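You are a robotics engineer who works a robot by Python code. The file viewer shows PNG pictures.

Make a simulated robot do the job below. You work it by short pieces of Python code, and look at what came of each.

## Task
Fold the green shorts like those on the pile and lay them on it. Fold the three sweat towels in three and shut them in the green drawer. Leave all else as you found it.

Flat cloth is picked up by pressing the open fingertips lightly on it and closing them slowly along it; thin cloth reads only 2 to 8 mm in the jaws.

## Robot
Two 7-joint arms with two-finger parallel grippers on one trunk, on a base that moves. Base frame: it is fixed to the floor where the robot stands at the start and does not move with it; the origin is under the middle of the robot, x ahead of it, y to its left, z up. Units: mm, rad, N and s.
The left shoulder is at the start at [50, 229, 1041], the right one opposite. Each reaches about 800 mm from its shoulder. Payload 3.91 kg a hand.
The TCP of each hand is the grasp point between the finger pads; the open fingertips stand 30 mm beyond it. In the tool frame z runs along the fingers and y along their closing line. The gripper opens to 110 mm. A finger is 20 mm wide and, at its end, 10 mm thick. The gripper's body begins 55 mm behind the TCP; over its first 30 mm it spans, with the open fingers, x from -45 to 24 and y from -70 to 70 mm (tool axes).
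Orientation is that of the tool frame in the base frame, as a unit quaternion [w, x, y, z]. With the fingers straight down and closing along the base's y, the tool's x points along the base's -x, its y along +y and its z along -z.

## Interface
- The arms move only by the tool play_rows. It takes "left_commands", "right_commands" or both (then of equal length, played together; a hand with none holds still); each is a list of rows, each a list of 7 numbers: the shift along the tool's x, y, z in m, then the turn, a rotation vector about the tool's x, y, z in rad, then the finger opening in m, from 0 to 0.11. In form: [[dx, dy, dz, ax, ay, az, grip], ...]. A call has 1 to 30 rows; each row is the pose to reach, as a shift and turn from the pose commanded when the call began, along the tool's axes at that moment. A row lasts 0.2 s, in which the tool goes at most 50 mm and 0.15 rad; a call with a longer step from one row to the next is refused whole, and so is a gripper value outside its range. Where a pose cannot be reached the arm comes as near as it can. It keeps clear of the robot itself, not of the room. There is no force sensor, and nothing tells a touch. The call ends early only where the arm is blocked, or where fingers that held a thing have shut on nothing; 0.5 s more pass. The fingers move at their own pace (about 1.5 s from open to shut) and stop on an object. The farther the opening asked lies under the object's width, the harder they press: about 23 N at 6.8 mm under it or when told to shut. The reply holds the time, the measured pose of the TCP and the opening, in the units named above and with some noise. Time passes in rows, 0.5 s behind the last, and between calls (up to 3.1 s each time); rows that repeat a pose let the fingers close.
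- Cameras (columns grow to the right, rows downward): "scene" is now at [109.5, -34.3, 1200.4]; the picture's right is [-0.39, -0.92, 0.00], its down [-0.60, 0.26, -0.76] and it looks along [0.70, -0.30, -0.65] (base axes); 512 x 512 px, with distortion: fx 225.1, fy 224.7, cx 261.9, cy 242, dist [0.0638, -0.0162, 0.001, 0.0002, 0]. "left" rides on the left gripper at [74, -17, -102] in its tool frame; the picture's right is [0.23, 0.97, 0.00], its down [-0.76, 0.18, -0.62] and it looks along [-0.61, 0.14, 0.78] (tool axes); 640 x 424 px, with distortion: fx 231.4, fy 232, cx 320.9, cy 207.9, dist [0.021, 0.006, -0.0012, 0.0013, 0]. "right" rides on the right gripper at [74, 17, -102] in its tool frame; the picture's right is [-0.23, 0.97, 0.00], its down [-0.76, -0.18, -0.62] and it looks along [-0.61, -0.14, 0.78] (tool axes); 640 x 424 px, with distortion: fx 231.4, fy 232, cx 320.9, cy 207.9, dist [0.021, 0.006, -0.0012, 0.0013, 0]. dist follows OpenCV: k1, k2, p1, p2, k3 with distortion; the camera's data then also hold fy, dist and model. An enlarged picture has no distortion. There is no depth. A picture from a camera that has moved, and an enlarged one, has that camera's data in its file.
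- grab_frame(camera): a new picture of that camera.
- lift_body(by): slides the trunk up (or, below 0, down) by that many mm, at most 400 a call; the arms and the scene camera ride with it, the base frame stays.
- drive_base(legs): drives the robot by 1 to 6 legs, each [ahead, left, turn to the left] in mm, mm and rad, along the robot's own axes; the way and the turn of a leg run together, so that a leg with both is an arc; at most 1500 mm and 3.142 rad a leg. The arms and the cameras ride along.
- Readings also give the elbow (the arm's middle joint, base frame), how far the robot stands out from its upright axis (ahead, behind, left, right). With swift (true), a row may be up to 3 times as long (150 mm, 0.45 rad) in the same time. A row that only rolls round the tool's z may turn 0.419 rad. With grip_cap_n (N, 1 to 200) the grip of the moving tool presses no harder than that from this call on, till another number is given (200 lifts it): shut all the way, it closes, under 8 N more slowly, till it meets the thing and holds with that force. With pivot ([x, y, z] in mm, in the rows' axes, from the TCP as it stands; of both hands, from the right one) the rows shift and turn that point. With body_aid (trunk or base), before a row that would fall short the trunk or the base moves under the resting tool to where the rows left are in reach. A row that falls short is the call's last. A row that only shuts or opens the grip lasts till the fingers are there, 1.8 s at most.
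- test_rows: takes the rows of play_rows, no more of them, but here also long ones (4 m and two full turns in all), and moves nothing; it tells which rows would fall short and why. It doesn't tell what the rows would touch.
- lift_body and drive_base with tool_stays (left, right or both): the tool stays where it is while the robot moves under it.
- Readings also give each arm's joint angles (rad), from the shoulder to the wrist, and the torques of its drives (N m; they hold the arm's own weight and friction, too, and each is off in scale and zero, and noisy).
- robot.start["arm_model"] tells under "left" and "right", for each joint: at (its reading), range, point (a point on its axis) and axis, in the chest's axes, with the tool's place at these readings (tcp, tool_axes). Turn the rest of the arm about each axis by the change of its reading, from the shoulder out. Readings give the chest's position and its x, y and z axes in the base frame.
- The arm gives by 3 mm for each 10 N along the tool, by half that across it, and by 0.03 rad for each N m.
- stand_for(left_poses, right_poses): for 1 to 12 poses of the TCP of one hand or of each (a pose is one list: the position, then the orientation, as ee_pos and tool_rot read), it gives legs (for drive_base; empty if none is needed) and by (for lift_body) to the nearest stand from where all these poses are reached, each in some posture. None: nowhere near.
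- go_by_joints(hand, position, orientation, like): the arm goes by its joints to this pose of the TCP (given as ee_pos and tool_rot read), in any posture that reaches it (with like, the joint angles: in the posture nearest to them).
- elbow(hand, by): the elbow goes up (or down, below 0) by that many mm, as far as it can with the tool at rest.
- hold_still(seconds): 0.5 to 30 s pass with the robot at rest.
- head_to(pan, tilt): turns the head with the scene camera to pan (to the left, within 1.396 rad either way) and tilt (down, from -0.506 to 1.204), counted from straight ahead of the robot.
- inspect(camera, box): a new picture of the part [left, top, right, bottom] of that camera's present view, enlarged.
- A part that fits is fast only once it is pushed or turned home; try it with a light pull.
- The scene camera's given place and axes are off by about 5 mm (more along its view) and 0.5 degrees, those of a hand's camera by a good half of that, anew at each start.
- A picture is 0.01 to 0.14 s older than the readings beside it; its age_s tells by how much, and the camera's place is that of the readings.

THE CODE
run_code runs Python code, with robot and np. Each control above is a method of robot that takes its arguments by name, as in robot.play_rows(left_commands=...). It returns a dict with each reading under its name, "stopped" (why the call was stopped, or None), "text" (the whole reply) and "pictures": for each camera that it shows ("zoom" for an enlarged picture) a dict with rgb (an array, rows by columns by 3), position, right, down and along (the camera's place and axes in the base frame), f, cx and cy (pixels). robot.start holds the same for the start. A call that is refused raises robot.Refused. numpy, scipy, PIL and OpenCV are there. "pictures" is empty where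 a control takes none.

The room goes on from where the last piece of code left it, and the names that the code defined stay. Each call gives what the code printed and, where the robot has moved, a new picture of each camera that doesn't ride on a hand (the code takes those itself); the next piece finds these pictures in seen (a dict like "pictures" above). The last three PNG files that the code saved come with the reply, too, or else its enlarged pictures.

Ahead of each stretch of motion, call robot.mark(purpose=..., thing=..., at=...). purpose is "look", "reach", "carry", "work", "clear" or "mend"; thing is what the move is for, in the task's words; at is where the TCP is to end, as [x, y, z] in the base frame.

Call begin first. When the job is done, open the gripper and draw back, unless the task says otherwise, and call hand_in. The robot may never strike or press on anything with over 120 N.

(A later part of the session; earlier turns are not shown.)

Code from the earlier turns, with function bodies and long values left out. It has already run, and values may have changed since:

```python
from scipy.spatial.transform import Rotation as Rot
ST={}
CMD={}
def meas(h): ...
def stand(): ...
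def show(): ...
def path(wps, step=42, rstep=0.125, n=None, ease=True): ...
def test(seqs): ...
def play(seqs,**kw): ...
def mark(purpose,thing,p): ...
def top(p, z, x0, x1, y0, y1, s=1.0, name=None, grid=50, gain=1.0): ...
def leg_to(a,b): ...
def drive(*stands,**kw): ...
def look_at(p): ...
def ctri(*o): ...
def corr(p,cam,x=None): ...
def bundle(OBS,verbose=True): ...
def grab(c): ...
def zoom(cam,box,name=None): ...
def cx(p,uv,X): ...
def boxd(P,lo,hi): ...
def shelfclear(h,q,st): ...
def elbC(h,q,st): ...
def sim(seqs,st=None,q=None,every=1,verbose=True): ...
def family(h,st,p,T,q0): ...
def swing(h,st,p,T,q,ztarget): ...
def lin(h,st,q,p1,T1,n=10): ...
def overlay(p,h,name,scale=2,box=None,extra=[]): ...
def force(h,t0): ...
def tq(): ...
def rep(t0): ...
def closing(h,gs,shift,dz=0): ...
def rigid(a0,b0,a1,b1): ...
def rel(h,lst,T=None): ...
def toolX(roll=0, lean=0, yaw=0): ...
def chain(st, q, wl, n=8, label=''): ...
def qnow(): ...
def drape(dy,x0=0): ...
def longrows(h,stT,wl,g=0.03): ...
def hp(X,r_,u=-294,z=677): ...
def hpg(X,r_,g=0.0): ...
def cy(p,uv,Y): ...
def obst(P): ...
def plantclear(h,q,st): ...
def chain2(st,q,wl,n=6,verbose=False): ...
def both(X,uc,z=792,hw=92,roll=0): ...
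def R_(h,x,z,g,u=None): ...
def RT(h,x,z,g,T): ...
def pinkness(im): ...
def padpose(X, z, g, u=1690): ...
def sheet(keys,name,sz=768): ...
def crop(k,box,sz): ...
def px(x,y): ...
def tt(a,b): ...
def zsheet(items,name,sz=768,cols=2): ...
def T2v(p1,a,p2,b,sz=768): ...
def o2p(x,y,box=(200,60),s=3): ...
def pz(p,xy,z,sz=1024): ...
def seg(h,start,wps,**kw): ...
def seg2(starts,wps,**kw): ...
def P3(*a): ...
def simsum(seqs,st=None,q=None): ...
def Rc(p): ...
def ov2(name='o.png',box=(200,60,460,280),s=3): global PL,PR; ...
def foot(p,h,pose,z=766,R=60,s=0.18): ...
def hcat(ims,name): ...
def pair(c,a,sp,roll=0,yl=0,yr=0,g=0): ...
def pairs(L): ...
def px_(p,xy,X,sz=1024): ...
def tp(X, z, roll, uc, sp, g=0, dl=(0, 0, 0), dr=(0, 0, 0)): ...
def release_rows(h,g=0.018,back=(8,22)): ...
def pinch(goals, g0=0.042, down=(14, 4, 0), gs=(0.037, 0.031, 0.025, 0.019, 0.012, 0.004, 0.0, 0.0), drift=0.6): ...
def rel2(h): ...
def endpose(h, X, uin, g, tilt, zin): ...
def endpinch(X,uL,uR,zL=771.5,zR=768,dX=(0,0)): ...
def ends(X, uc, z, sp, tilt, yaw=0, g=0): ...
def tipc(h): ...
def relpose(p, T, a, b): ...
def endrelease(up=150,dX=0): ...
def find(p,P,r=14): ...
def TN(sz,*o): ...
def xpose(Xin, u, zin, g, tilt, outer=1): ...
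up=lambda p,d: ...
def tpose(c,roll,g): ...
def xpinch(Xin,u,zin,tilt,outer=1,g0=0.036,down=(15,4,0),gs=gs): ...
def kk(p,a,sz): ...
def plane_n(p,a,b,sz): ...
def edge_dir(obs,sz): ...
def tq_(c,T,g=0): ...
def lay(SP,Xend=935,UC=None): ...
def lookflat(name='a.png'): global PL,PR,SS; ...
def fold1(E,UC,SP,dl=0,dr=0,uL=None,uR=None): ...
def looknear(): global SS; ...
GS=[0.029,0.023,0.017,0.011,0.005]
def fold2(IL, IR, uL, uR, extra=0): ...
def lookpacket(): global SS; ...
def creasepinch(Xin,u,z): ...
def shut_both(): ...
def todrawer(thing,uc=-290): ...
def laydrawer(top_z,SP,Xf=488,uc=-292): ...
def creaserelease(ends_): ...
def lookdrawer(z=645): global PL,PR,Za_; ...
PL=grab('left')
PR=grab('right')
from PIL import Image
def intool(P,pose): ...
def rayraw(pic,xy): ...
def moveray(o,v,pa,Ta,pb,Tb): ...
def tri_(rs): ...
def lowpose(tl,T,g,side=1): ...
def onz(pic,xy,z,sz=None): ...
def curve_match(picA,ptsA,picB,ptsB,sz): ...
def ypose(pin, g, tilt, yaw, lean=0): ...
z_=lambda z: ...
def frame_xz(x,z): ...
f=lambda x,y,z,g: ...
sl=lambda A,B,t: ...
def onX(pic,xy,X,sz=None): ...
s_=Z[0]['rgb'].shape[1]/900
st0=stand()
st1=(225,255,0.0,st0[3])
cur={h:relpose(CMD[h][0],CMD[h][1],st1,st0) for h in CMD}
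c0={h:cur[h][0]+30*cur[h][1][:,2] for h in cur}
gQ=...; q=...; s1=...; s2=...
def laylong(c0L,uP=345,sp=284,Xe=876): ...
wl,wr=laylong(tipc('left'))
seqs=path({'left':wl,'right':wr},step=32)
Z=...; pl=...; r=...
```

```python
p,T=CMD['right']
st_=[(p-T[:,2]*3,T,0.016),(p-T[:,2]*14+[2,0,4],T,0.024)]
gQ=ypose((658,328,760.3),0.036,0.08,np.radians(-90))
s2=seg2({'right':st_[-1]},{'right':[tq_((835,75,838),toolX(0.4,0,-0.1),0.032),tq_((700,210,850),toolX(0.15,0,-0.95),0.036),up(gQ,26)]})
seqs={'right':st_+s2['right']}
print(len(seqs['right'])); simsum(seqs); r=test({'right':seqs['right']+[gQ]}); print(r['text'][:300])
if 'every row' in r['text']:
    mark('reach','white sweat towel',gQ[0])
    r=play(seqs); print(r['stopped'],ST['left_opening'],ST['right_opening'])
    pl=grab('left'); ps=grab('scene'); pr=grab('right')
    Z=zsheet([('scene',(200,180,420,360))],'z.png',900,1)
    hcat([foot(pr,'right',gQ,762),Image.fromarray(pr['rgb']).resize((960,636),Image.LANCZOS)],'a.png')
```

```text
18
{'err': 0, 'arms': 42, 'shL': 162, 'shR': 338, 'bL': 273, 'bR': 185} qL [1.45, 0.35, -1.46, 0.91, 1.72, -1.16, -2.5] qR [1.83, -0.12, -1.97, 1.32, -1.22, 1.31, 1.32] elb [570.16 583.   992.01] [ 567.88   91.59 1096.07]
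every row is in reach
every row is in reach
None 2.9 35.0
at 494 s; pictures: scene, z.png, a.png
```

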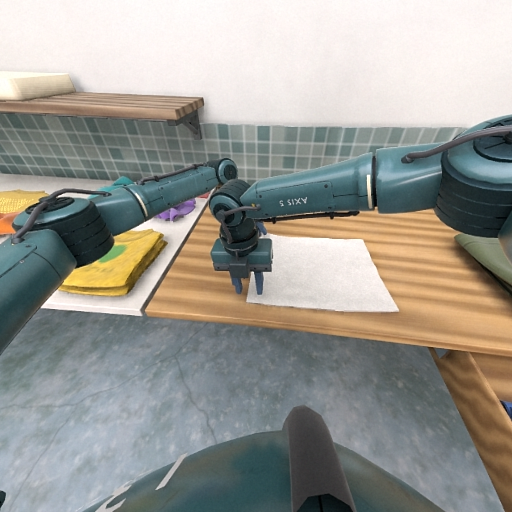

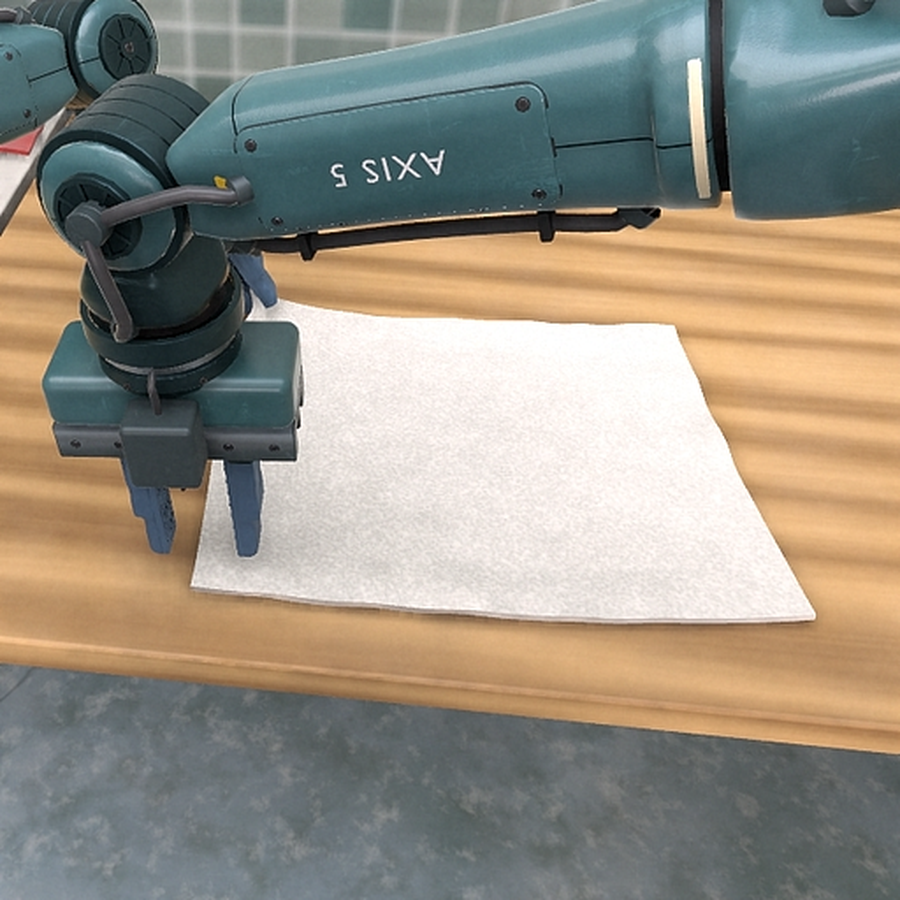

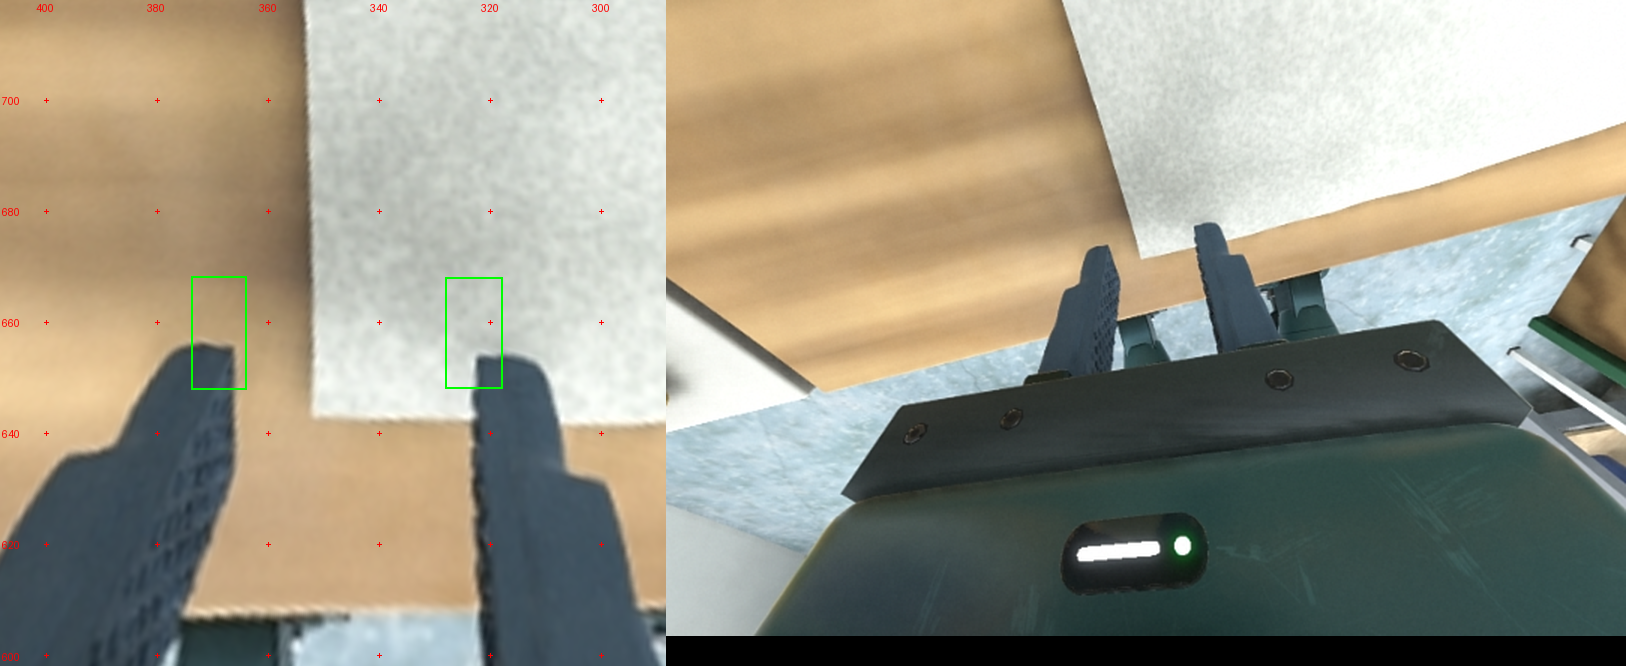

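```python
def ypinch(pin,yaw,g0=0.036,tilt=0.08,gs=GS,down=(15,4,0)):
    pin=np.array(pin,float); h=toolX(0,0,yaw)[:,1]
    s=[ypose(pin+z_(d),g0,tilt,yaw) for d in down]+[ypose(pin,g,tilt,yaw) for g in gs]
    s.append((s[-1][0]+2*h,s[-1][1],0.0)); s.append(s[-1]); return s
s=ypinch((657,323,760.3),np.radians(-90))
r=play({'right':s}); print(r['stopped'],ST['right_opening'],meas('right')[0]-CMD['right'][0])
pr=grab('right'); pl=grab('left')
Z=zsheet([('right',find(pr,tipc('right'),70))],'z.png',800,1)
print(tipc('left'),tipc('right'),np.linalg.norm(tipc('left')-tipc('right')))
```

```text
None 4.3 [-0.18  0.38  0.6 ]
[876. 345. 790.] [657.   323.49 760.1 ] 222.0756428050994
at 496 s; pictures: scene, z.png
```

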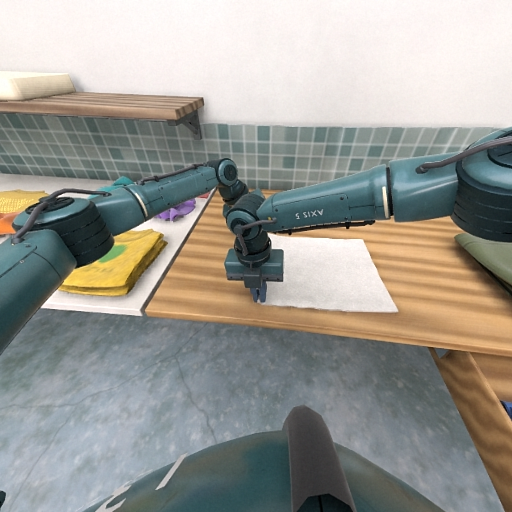

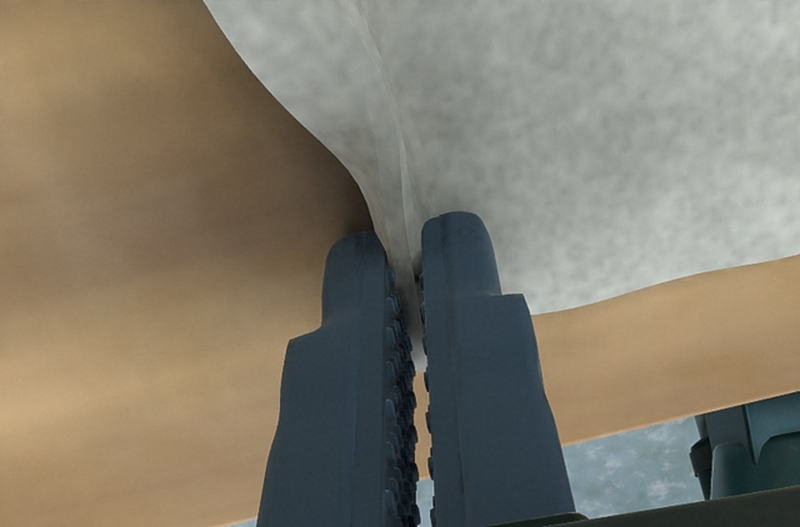

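```python
TL0=CMD['left'][1]; UC=stand()[1]+5
L=[pair((762,330,815),np.radians(7),218,0.1),pair((735,315,900),np.radians(25),216,0.05),pair((650,292,1000),np.radians(58),216,0.0),pair((535,UC,1092),np.radians(90),216,0.0)]
# tips rather than TCPs for the first waypoint; blend the left hand's tilt out
wp=pairs(L)
cl=[(868,343,812),(832,362,880)]
wp['left'][0]=tq_(cl[0],sl(TL0,wp['left'][0][1],0.3),0); wp['right'][0]=tq_((655,320,790),wp['right'][0][1],0)
wp['left'][1]=tq_(cl[1],sl(TL0,wp['left'][1][1],0.7),0); wp['right'][1]=tq_((638,270,872),wp['right'][1][1],0)
seqs=path(wp,step=34)
print(len(seqs['left']),[round(np.linalg.norm((a[0]+30*a[1][:,2])-(b[0]+30*b[1][:,2]))) for a,b in zip(seqs['left'],seqs['right'])]); simsum(seqs); r=test(seqs); print(r['text'][:300])
```

```text
17 [218, 213, 212, 214, 215, 216, 216, 217, 217, 216, 215, 214, 213, 214, 214, 215, 216]
{'err': 0, 'arms': 46, 'shL': 157, 'shR': 346, 'bL': 99, 'bR': 95} qL [2.22, 0.63, -1.43, 1.92, 2.27, -1.85, -0.14] qR [2.23, 0.58, -1.44, 1.89, -0.87, 1.83, -0.14] elb [ 481.24  662.9  1187.85] [ 480.6  -115.61 1192.96]
every row is in reach
every row is in reach
at 496 s; pictures: scene
```

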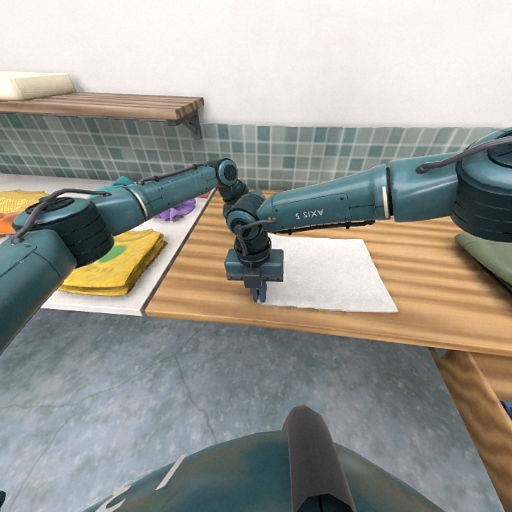

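```python
mark('work','white sweat towel',wp['right'][-1][0])
r=play(seqs); print(r['stopped'],ST['left_opening'],ST['right_opening'])
pl=grab('left'); ps=grab('scene'); pr=grab('right')
Z=zsheet([('scene',(130,130,430,440))],'z.png',900,1)
hcat([Image.fromarray(pl['rgb']).resize((960,636),Image.LANCZOS),Image.fromarray(pr['rgb']).resize((960,636),Image.LANCZOS)],'a.png')
```

```text
None 2.9 4.2
at 500 s; pictures: scene, z.png, a.png
```

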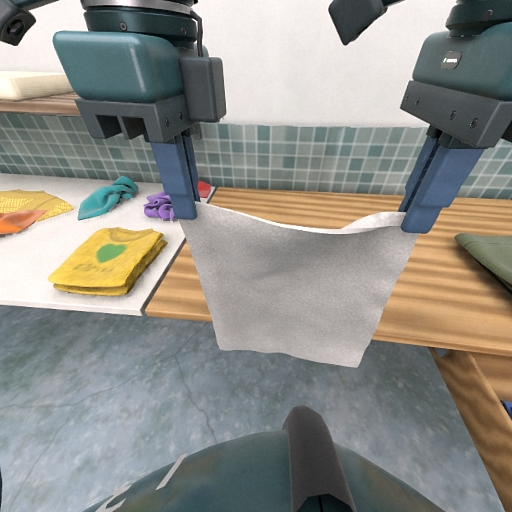

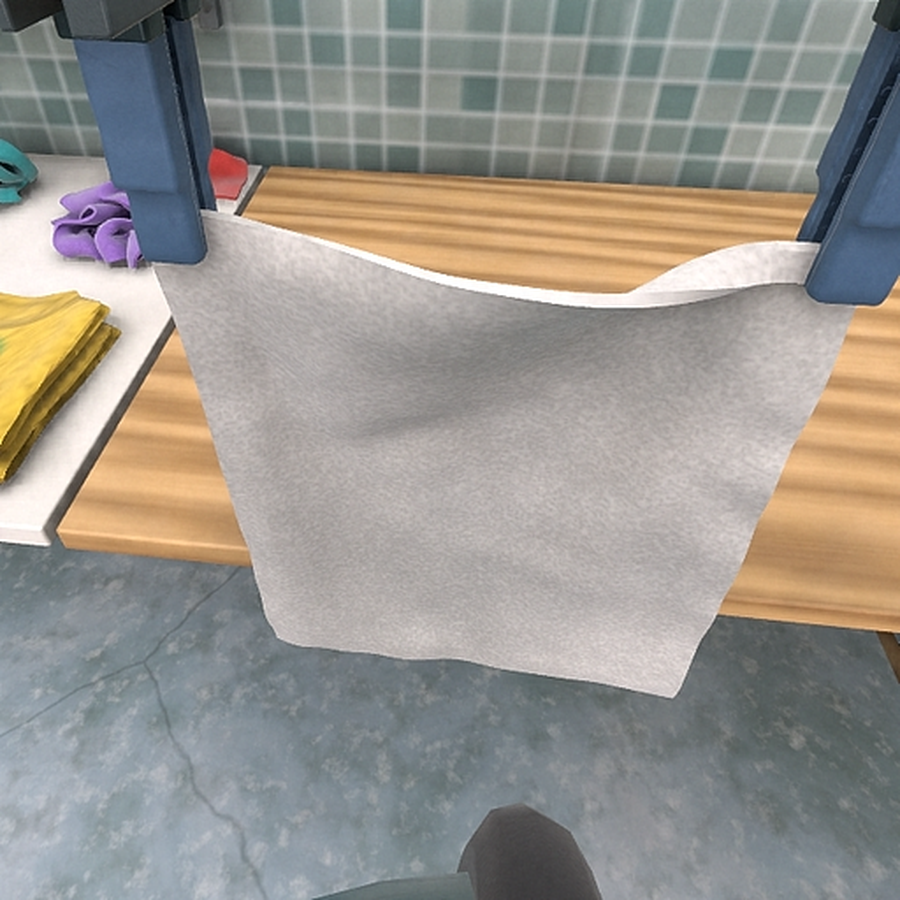

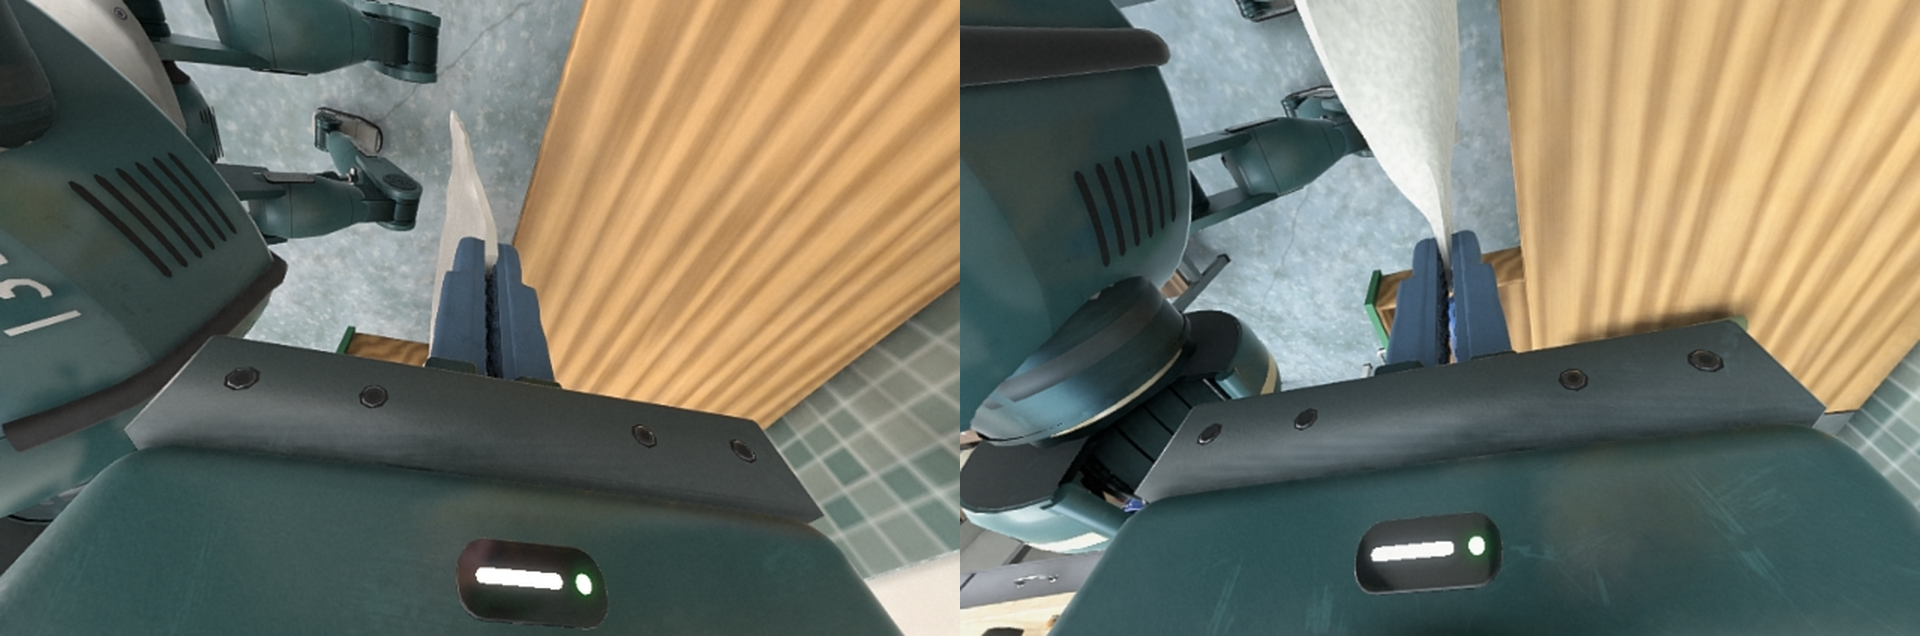

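```python
def lay2(SP,Xend=938,UC=None,dr=0,dl=0):
    UC=UC if UC is not None else stand()[1]+5
    c=(tipc('left')+tipc('right'))/2
    k=lambda d,a,b:(d*a,0,d*b)
    wp=pairs([tp(c[0]+45,c[2]-60,0.08,(c[1]+UC)/2,SP,dl=k(dl,0.1,0.5),dr=k(dr,0.1,0.5)),tp(740,925,0.25,UC,SP,dl=k(dl,0.6,0.6),dr=k(dr,0.6,0.6)),tp(Xend-80,845,0.48,UC,SP,dl=k(dl,0.9,0.3),dr=k(dr,0.9,0.3)),tp(Xend,788,0.6,UC,SP,dl=k(dl,1,0),dr=k(dr,1,0))])
    return path(wp,step=34),UC
SP=217
seqs,UC=lay2(SP,dr=-11)
simsum(seqs); r=test(seqs); print(r['text'][:300])
if 'every row' in r['text']:
    mark('work','white sweat towel',seqs['left'][-1][0])
    r=play(seqs); print(r['stopped'],ST['left_opening'],ST['right_opening'])
    lookflat()
```

```text
{'err': 0, 'arms': 56, 'shL': 212, 'shR': 358, 'bL': 108, 'bR': 104} qL [1.6, 0.27, -1.86, 0.99, 1.28, -0.93, -0.66] qR [1.6, 0.25, -1.83, 1.03, -1.91, 0.96, -0.62] elb [ 577.97  559.61 1029.76] [ 574.47  -20.7  1028.05]
every row is in reach
every row is in reach
None 2.9 4.2
at 507 s; pictures: scene, a.png
```

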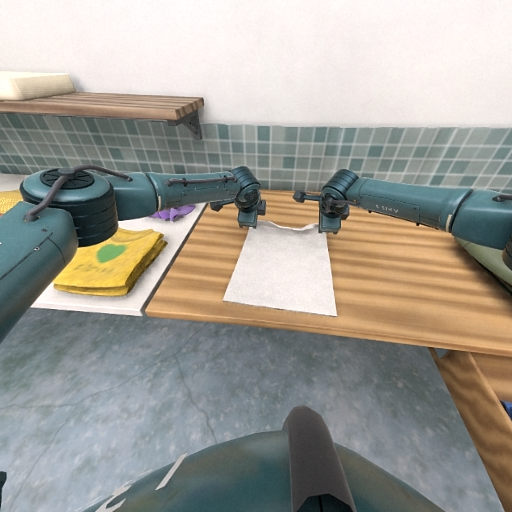

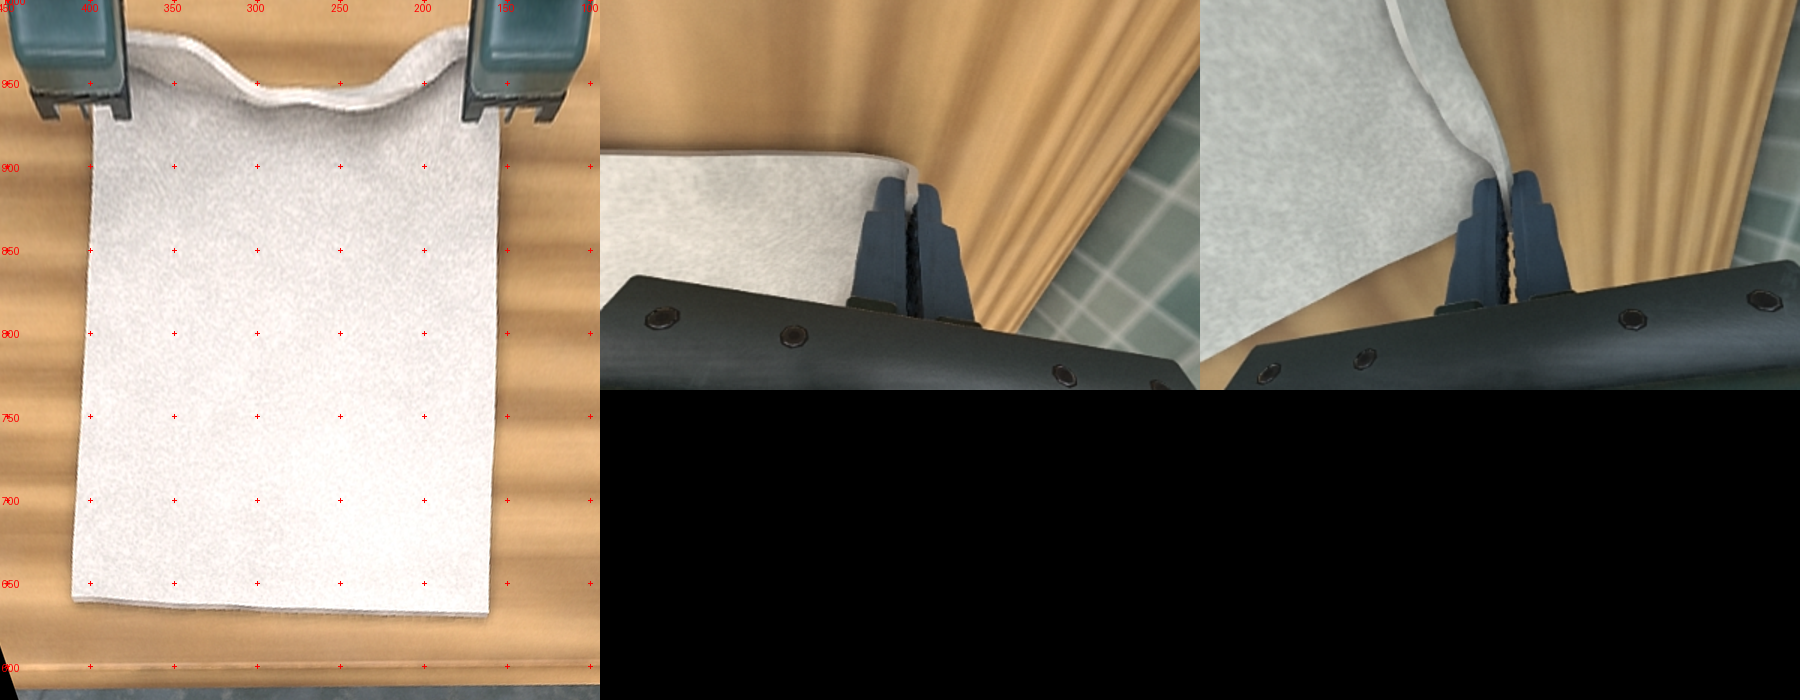

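```python
E=636.5; uL=410; uR=162; UC=279.5
s1,s2,goals=fold1(E+1,UC,SP,3,-3,uL,uR)
seqs={h:s1[h]+s2[h] for h in s1}
print(len(s1['left']),len(s2['left'])); simsum(seqs); r=test(seqs); print(r['text'][:300])
if 'every row' in r['text']:
    mark('work','white sweat towel',s1['left'][-1][0])
    r=play(s1); print(r['stopped'],ST['left_opening'],ST['right_opening'])
    mark('reach','white sweat towel',goals['left'][0])
    r=play(s2); print(r['stopped'],ST['left_opening'],ST['right_opening'])
    looknear()
```

```text
11 10
{'err': 0, 'arms': 56, 'shL': 202, 'shR': 346, 'bL': 215, 'bR': 200} qL [1.78, 0.65, -1.88, 1.94, 1.58, -1.32, -0.29] qR [1.72, 0.54, -1.81, 1.91, -1.59, 1.36, -0.22] elb [ 528.52  668.71 1073.98] [ 541.78 -105.56 1061.61]
every row is in reach
every row is in reach
None 2.9 4.2
None 35.8 33.4
at 512 s; pictures: scene, o.png, a.png
```

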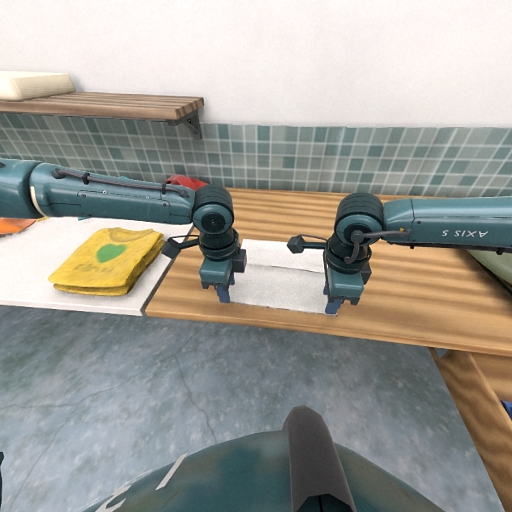

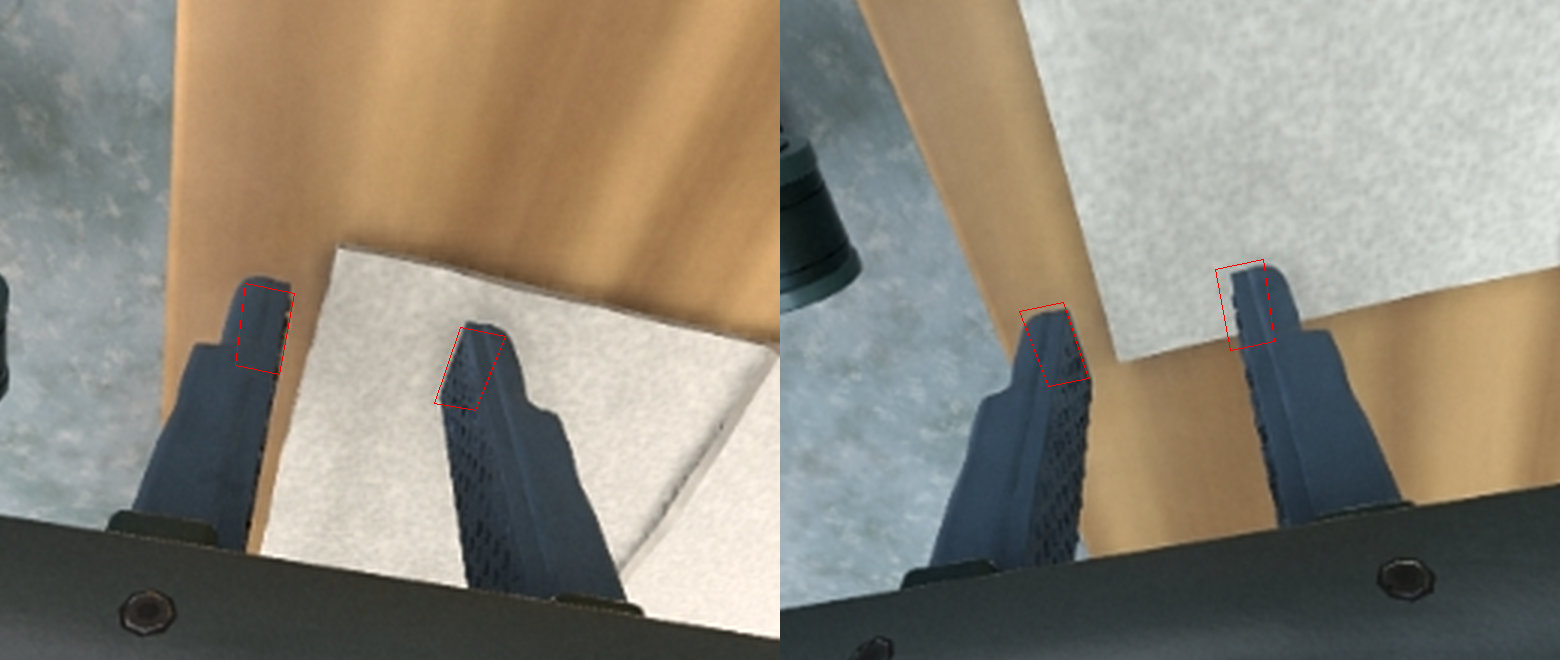

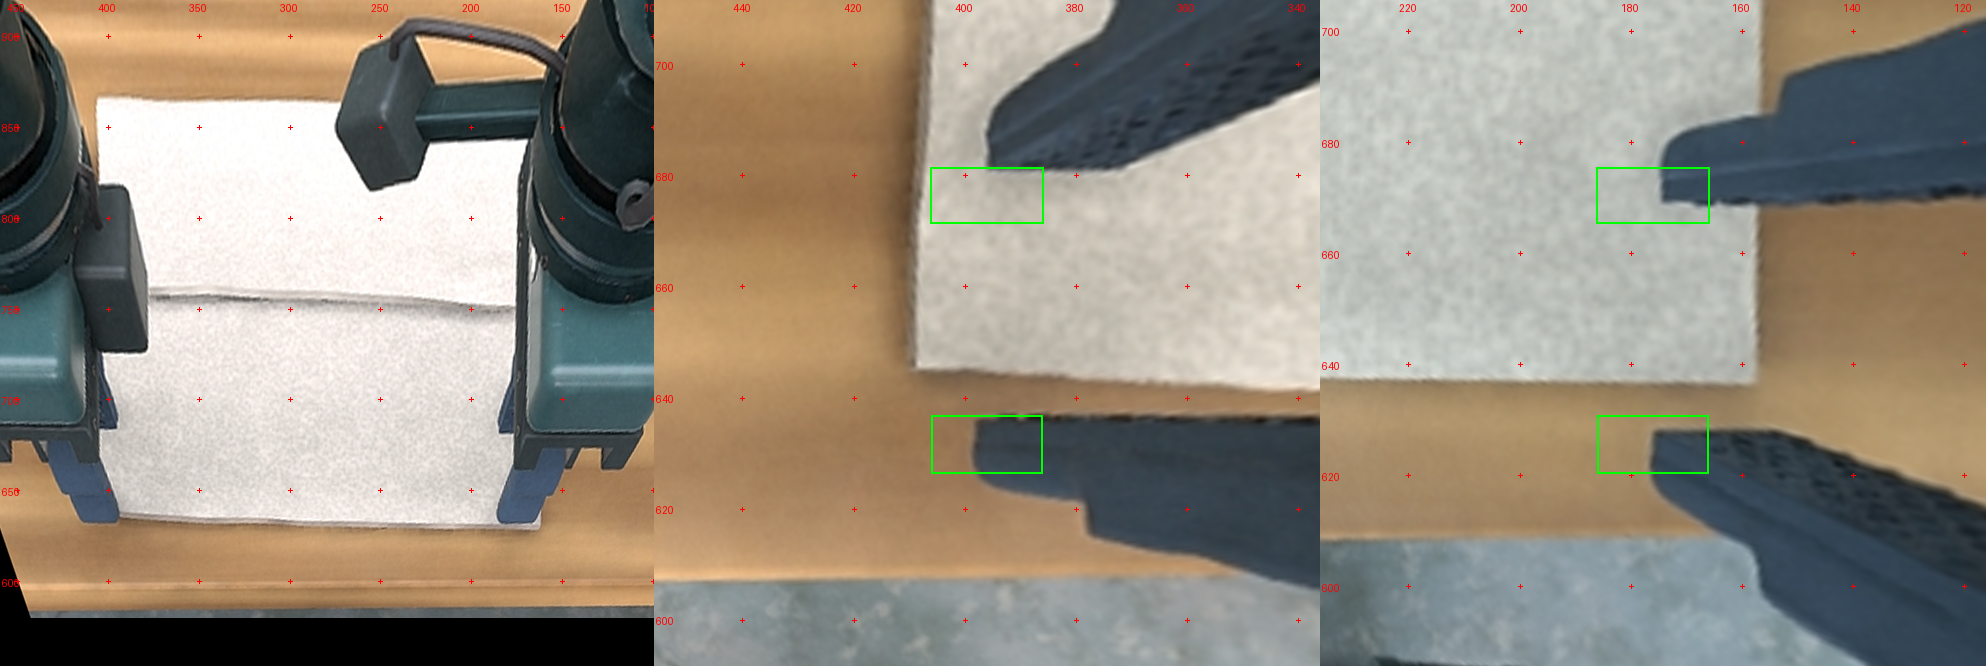

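```python
uL=408; uR=157.5
seqs={'left':xpinch(674,uL-13.5,763.3,0.08,-1,0.035,gs=GS),'right':xpinch(666,uR+13.5,760.3,0.08,-1,0.035,gs=GS)}
r=play(seqs); print(r['stopped'],ST['left_opening'],ST['right_opening'],[meas(h)[0]-CMD[h][0] for h in seqs])
ov2()
SS=zoom('scene',[200,195,385,345]); hcat([top(SS,768,580,920,UC-180,UC+180,s=0.55),top(PL,768,620,900,330,460,s=0.45),top(PR,766,620,900,110,260,s=0.45)],'a.png')
```

```text
None 4.3 5.8 [array([-0.09,  0.41,  1.3 ]), array([-0.31,  0.41,  0.5 ])]
at 516 s; pictures: scene, o.png, a.png
```

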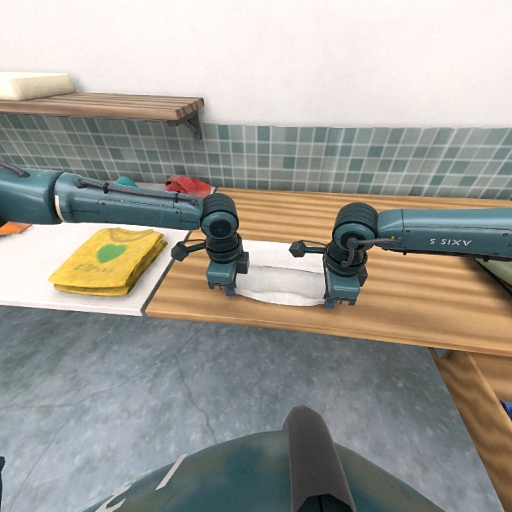

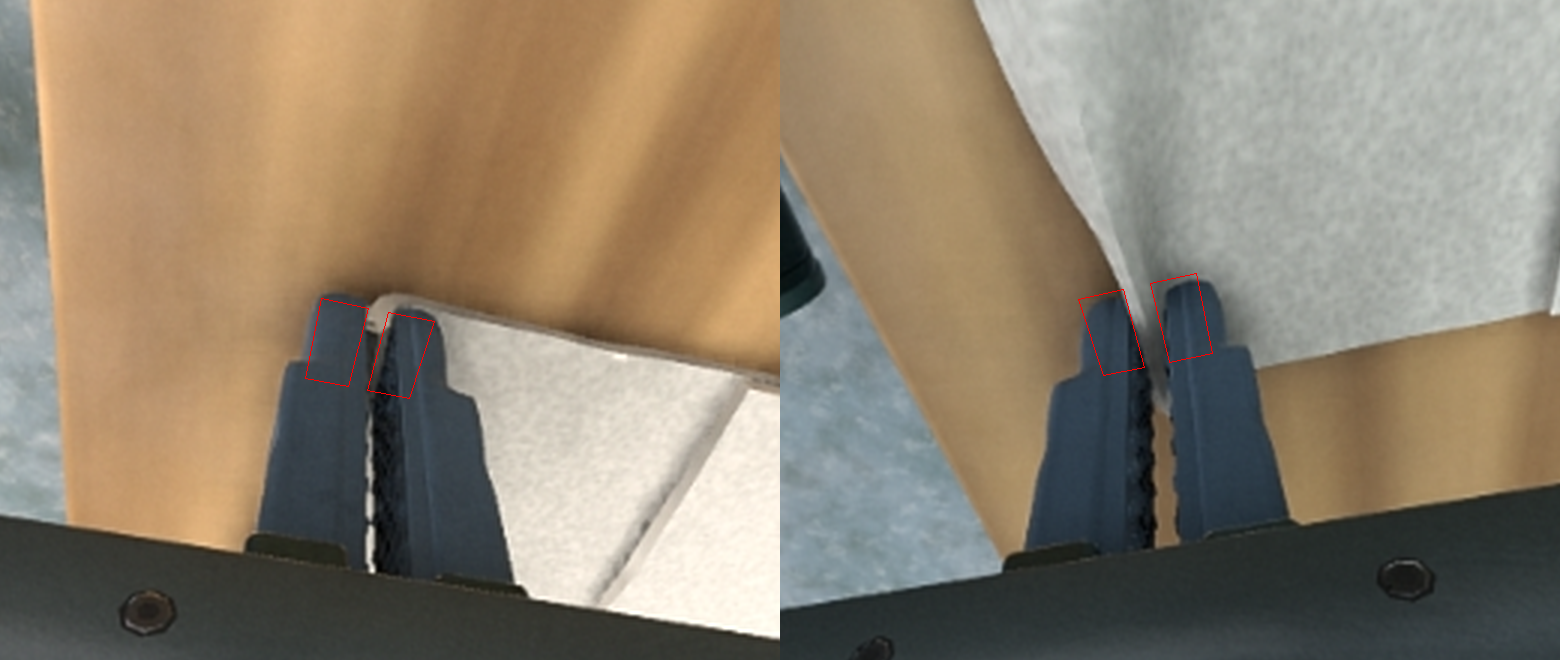

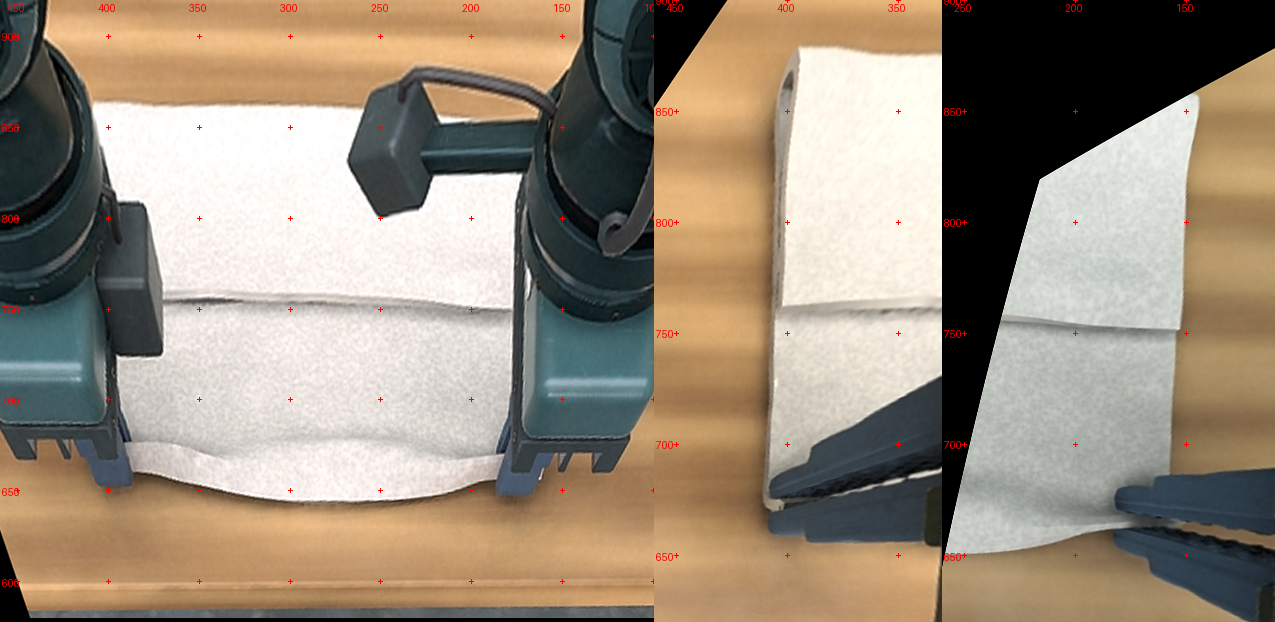

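```python
def fold2b(IL,IR,uL,uR,extra=0,du=0):
    goals={};rel_={};wp={}
    for h,I in(('left',IL),('right',IR)):
        c=tipc(h);Xe=I+(I-c[0])-24+extra;m=(c[0]+Xe)/2;a=(Xe-c[0])/2
        wp[h]=[tpose((m+a*x,c[1]+du*(x+1)/2,z),ro,0) for x,z,ro in[(-0.87,794,0.06),(-0.5,822,0.03),(0.05,832,-0.02),(0.62,817,-0.07),(1,789,-0.1)]]
    s1=path(wp,step=24)
    for h,I,u,zi in(('left',IL,uL-25,771),('right',IR,uR+25,767)):
        p,T,g=s1[h][-1];c=p+30*T[:,2]
        rel_[h]=[tpose(c+[2,0,0],-0.06,0.012),tpose(c+[8,0,0],0.0,0.022),tpose(c+[15,0,1],0.06,0.03),tpose(c+[24,0,4],0.12,0.034),tpose(c+[31,0,16],0.16,0.038)]
        goals[h]=xpose(I-9+42,u,zi,0.048,0.19,-1)
    s2=seg2({h:s[-1] for h,s in rel_.items()},{h:[(goals[h][0]+[45,0,62],goals[h][1],0.046),up(goals[h],30)] for h in rel_})
    return s1,{h:rel_[h]+s2[h] for h in rel_},goals
uL=404; uR=152
s1,s2,goals=fold2b(762,753,uL,uR,extra=2,du=-5)
seqs={h:s1[h]+s2[h] for h in s1}
print(len(s1['left']),len(s2['left'])); simsum(seqs); r=test(seqs); print(r['text'][:300])
if 'every row' in r['text']:
    mark('work','white sweat towel',s1['left'][-1][0])
    r=play(s1); print(r['stopped'],ST['left_opening'],ST['right_opening'])
    mark('reach','white sweat towel',goals['left'][0])
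    r=play(s2); print(r['stopped'],ST['left_opening'],ST['right_opening'])
    lookpacket()
```

```text
11 10
{'err': 0, 'arms': 41, 'shL': 183, 'shR': 352, 'bL': 237, 'bR': 222} qL [1.77, 0.46, -1.91, 1.51, 1.6, -1.24, -0.52] qR [1.72, 0.41, -1.84, 1.51, -1.59, 1.28, -0.48] elb [ 556.05  615.71 1077.14] [ 557.62  -69.15 1064.46]
every row is in reach
every row is in reach
None 4.2 5.6
None 47.7 47.8
at 522 s; pictures: scene, o.png, a.png
```

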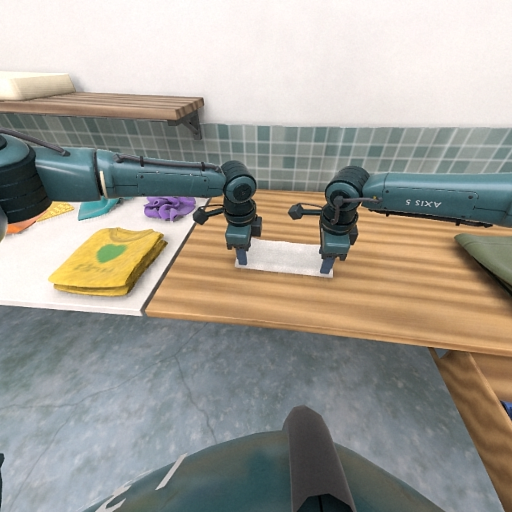

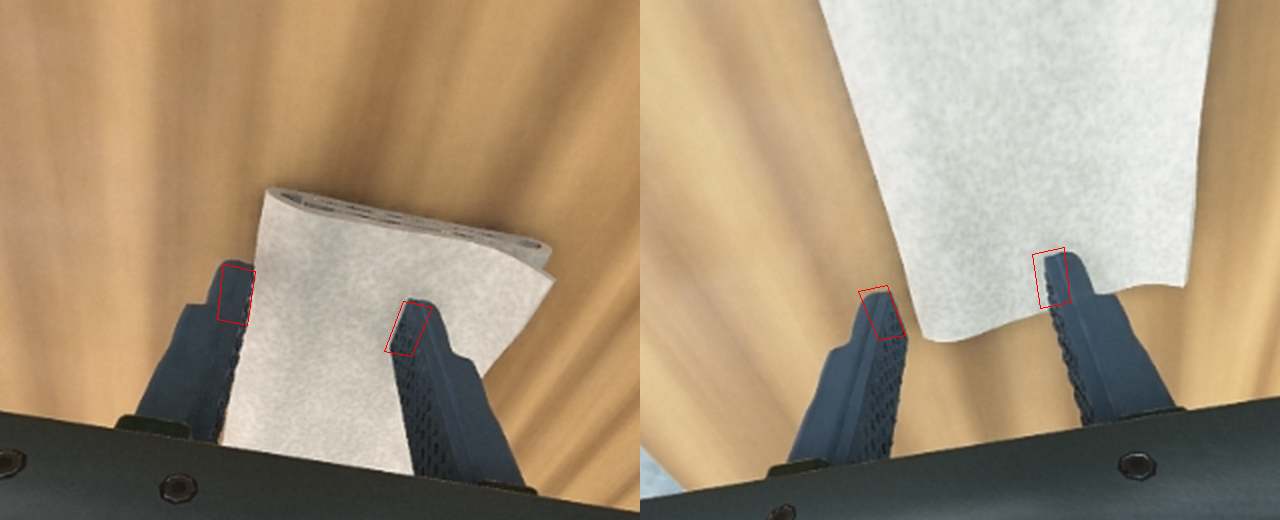

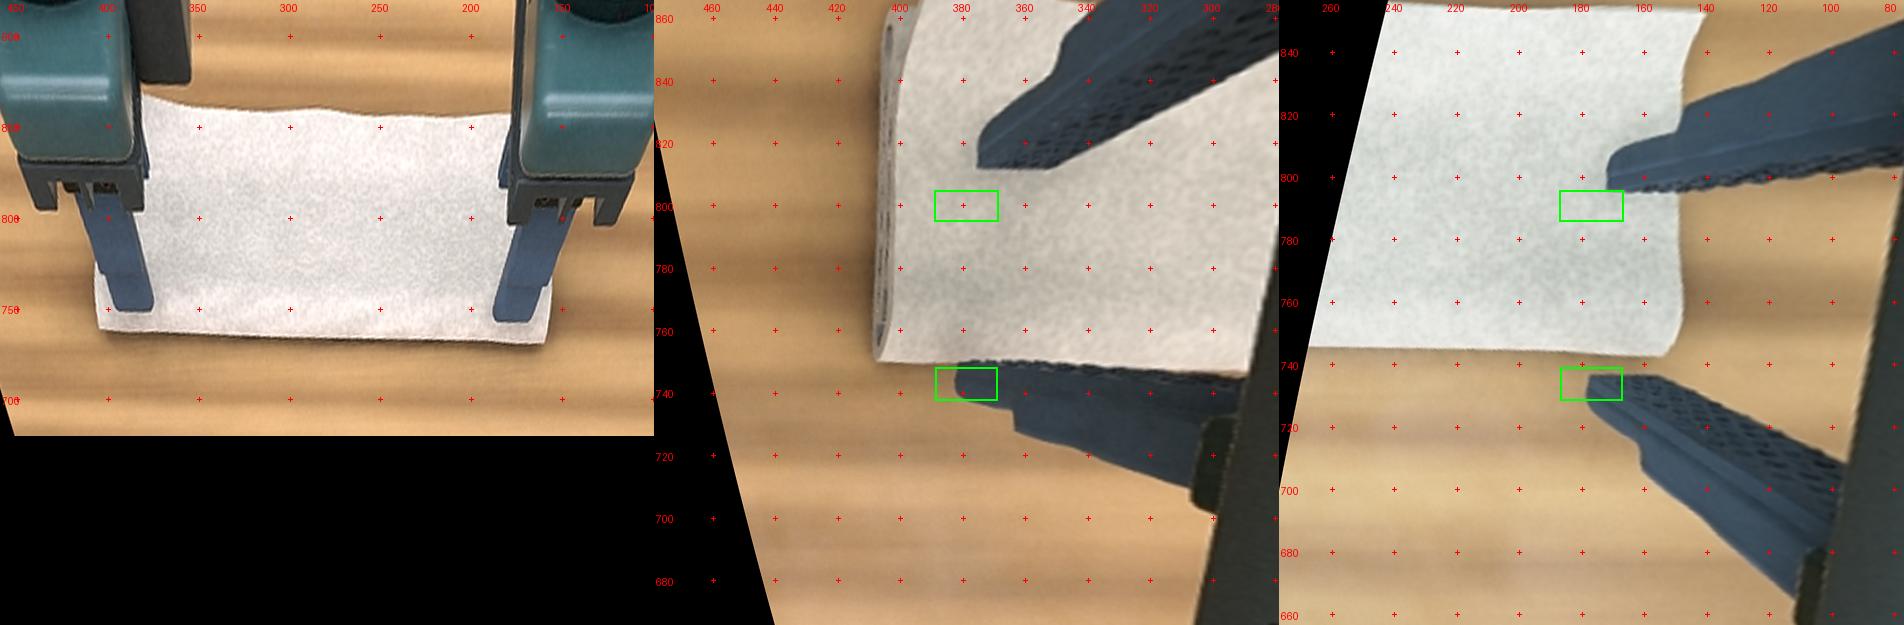

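```python
seqs={'left':creasepinch(790,379,771),'right':creasepinch(784.5,177,767)}
r=test(seqs); print(r['text'][:200])
r=play(seqs); print(r['stopped'],ST['left_opening'],ST['right_opening'],[meas(h)[0]-CMD[h][0] for h in seqs])
ov2(box=(160,20,480,280),s=2)
```

```text
every row is in reach
every row is in reach
None 8.2 13.6 [array([-0.8 ,  0.99,  2.45]), array([-0.51,  1.15,  0.45])]
at 524 s; pictures: scene, o.png
```

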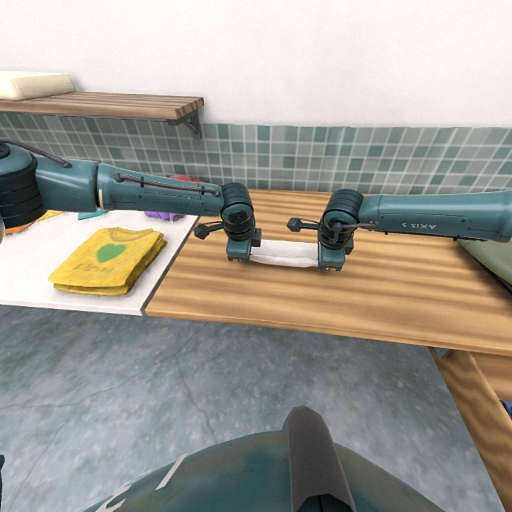

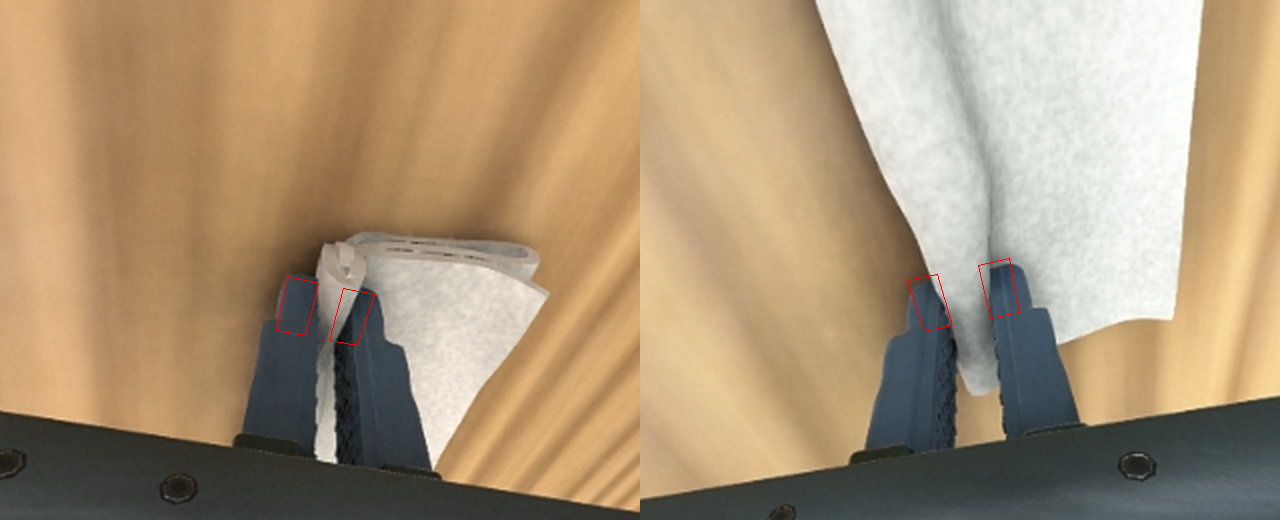

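```python
wp={h:[tpose((tipc(h)[0]+dx,tipc(h)[1],z+(0 if h=='left' else -3)),0.3,0) for dx,z in[(4,800),(10,840),(0,878)]] for h in('left','right')}
seqs=path(wp,step=26)
mark('carry','white sweat towel',(480,-190,690))
r=play(seqs); print(r['stopped'],ST['left_opening'],ST['right_opening'])
ov2(box=(160,20,480,280),s=2)
Z=zsheet([('scene',(200,190,380,330))],'z.png',800,1)
```

```text
None 8.0 13.4
at 526 s; pictures: scene, o.png, z.png
```

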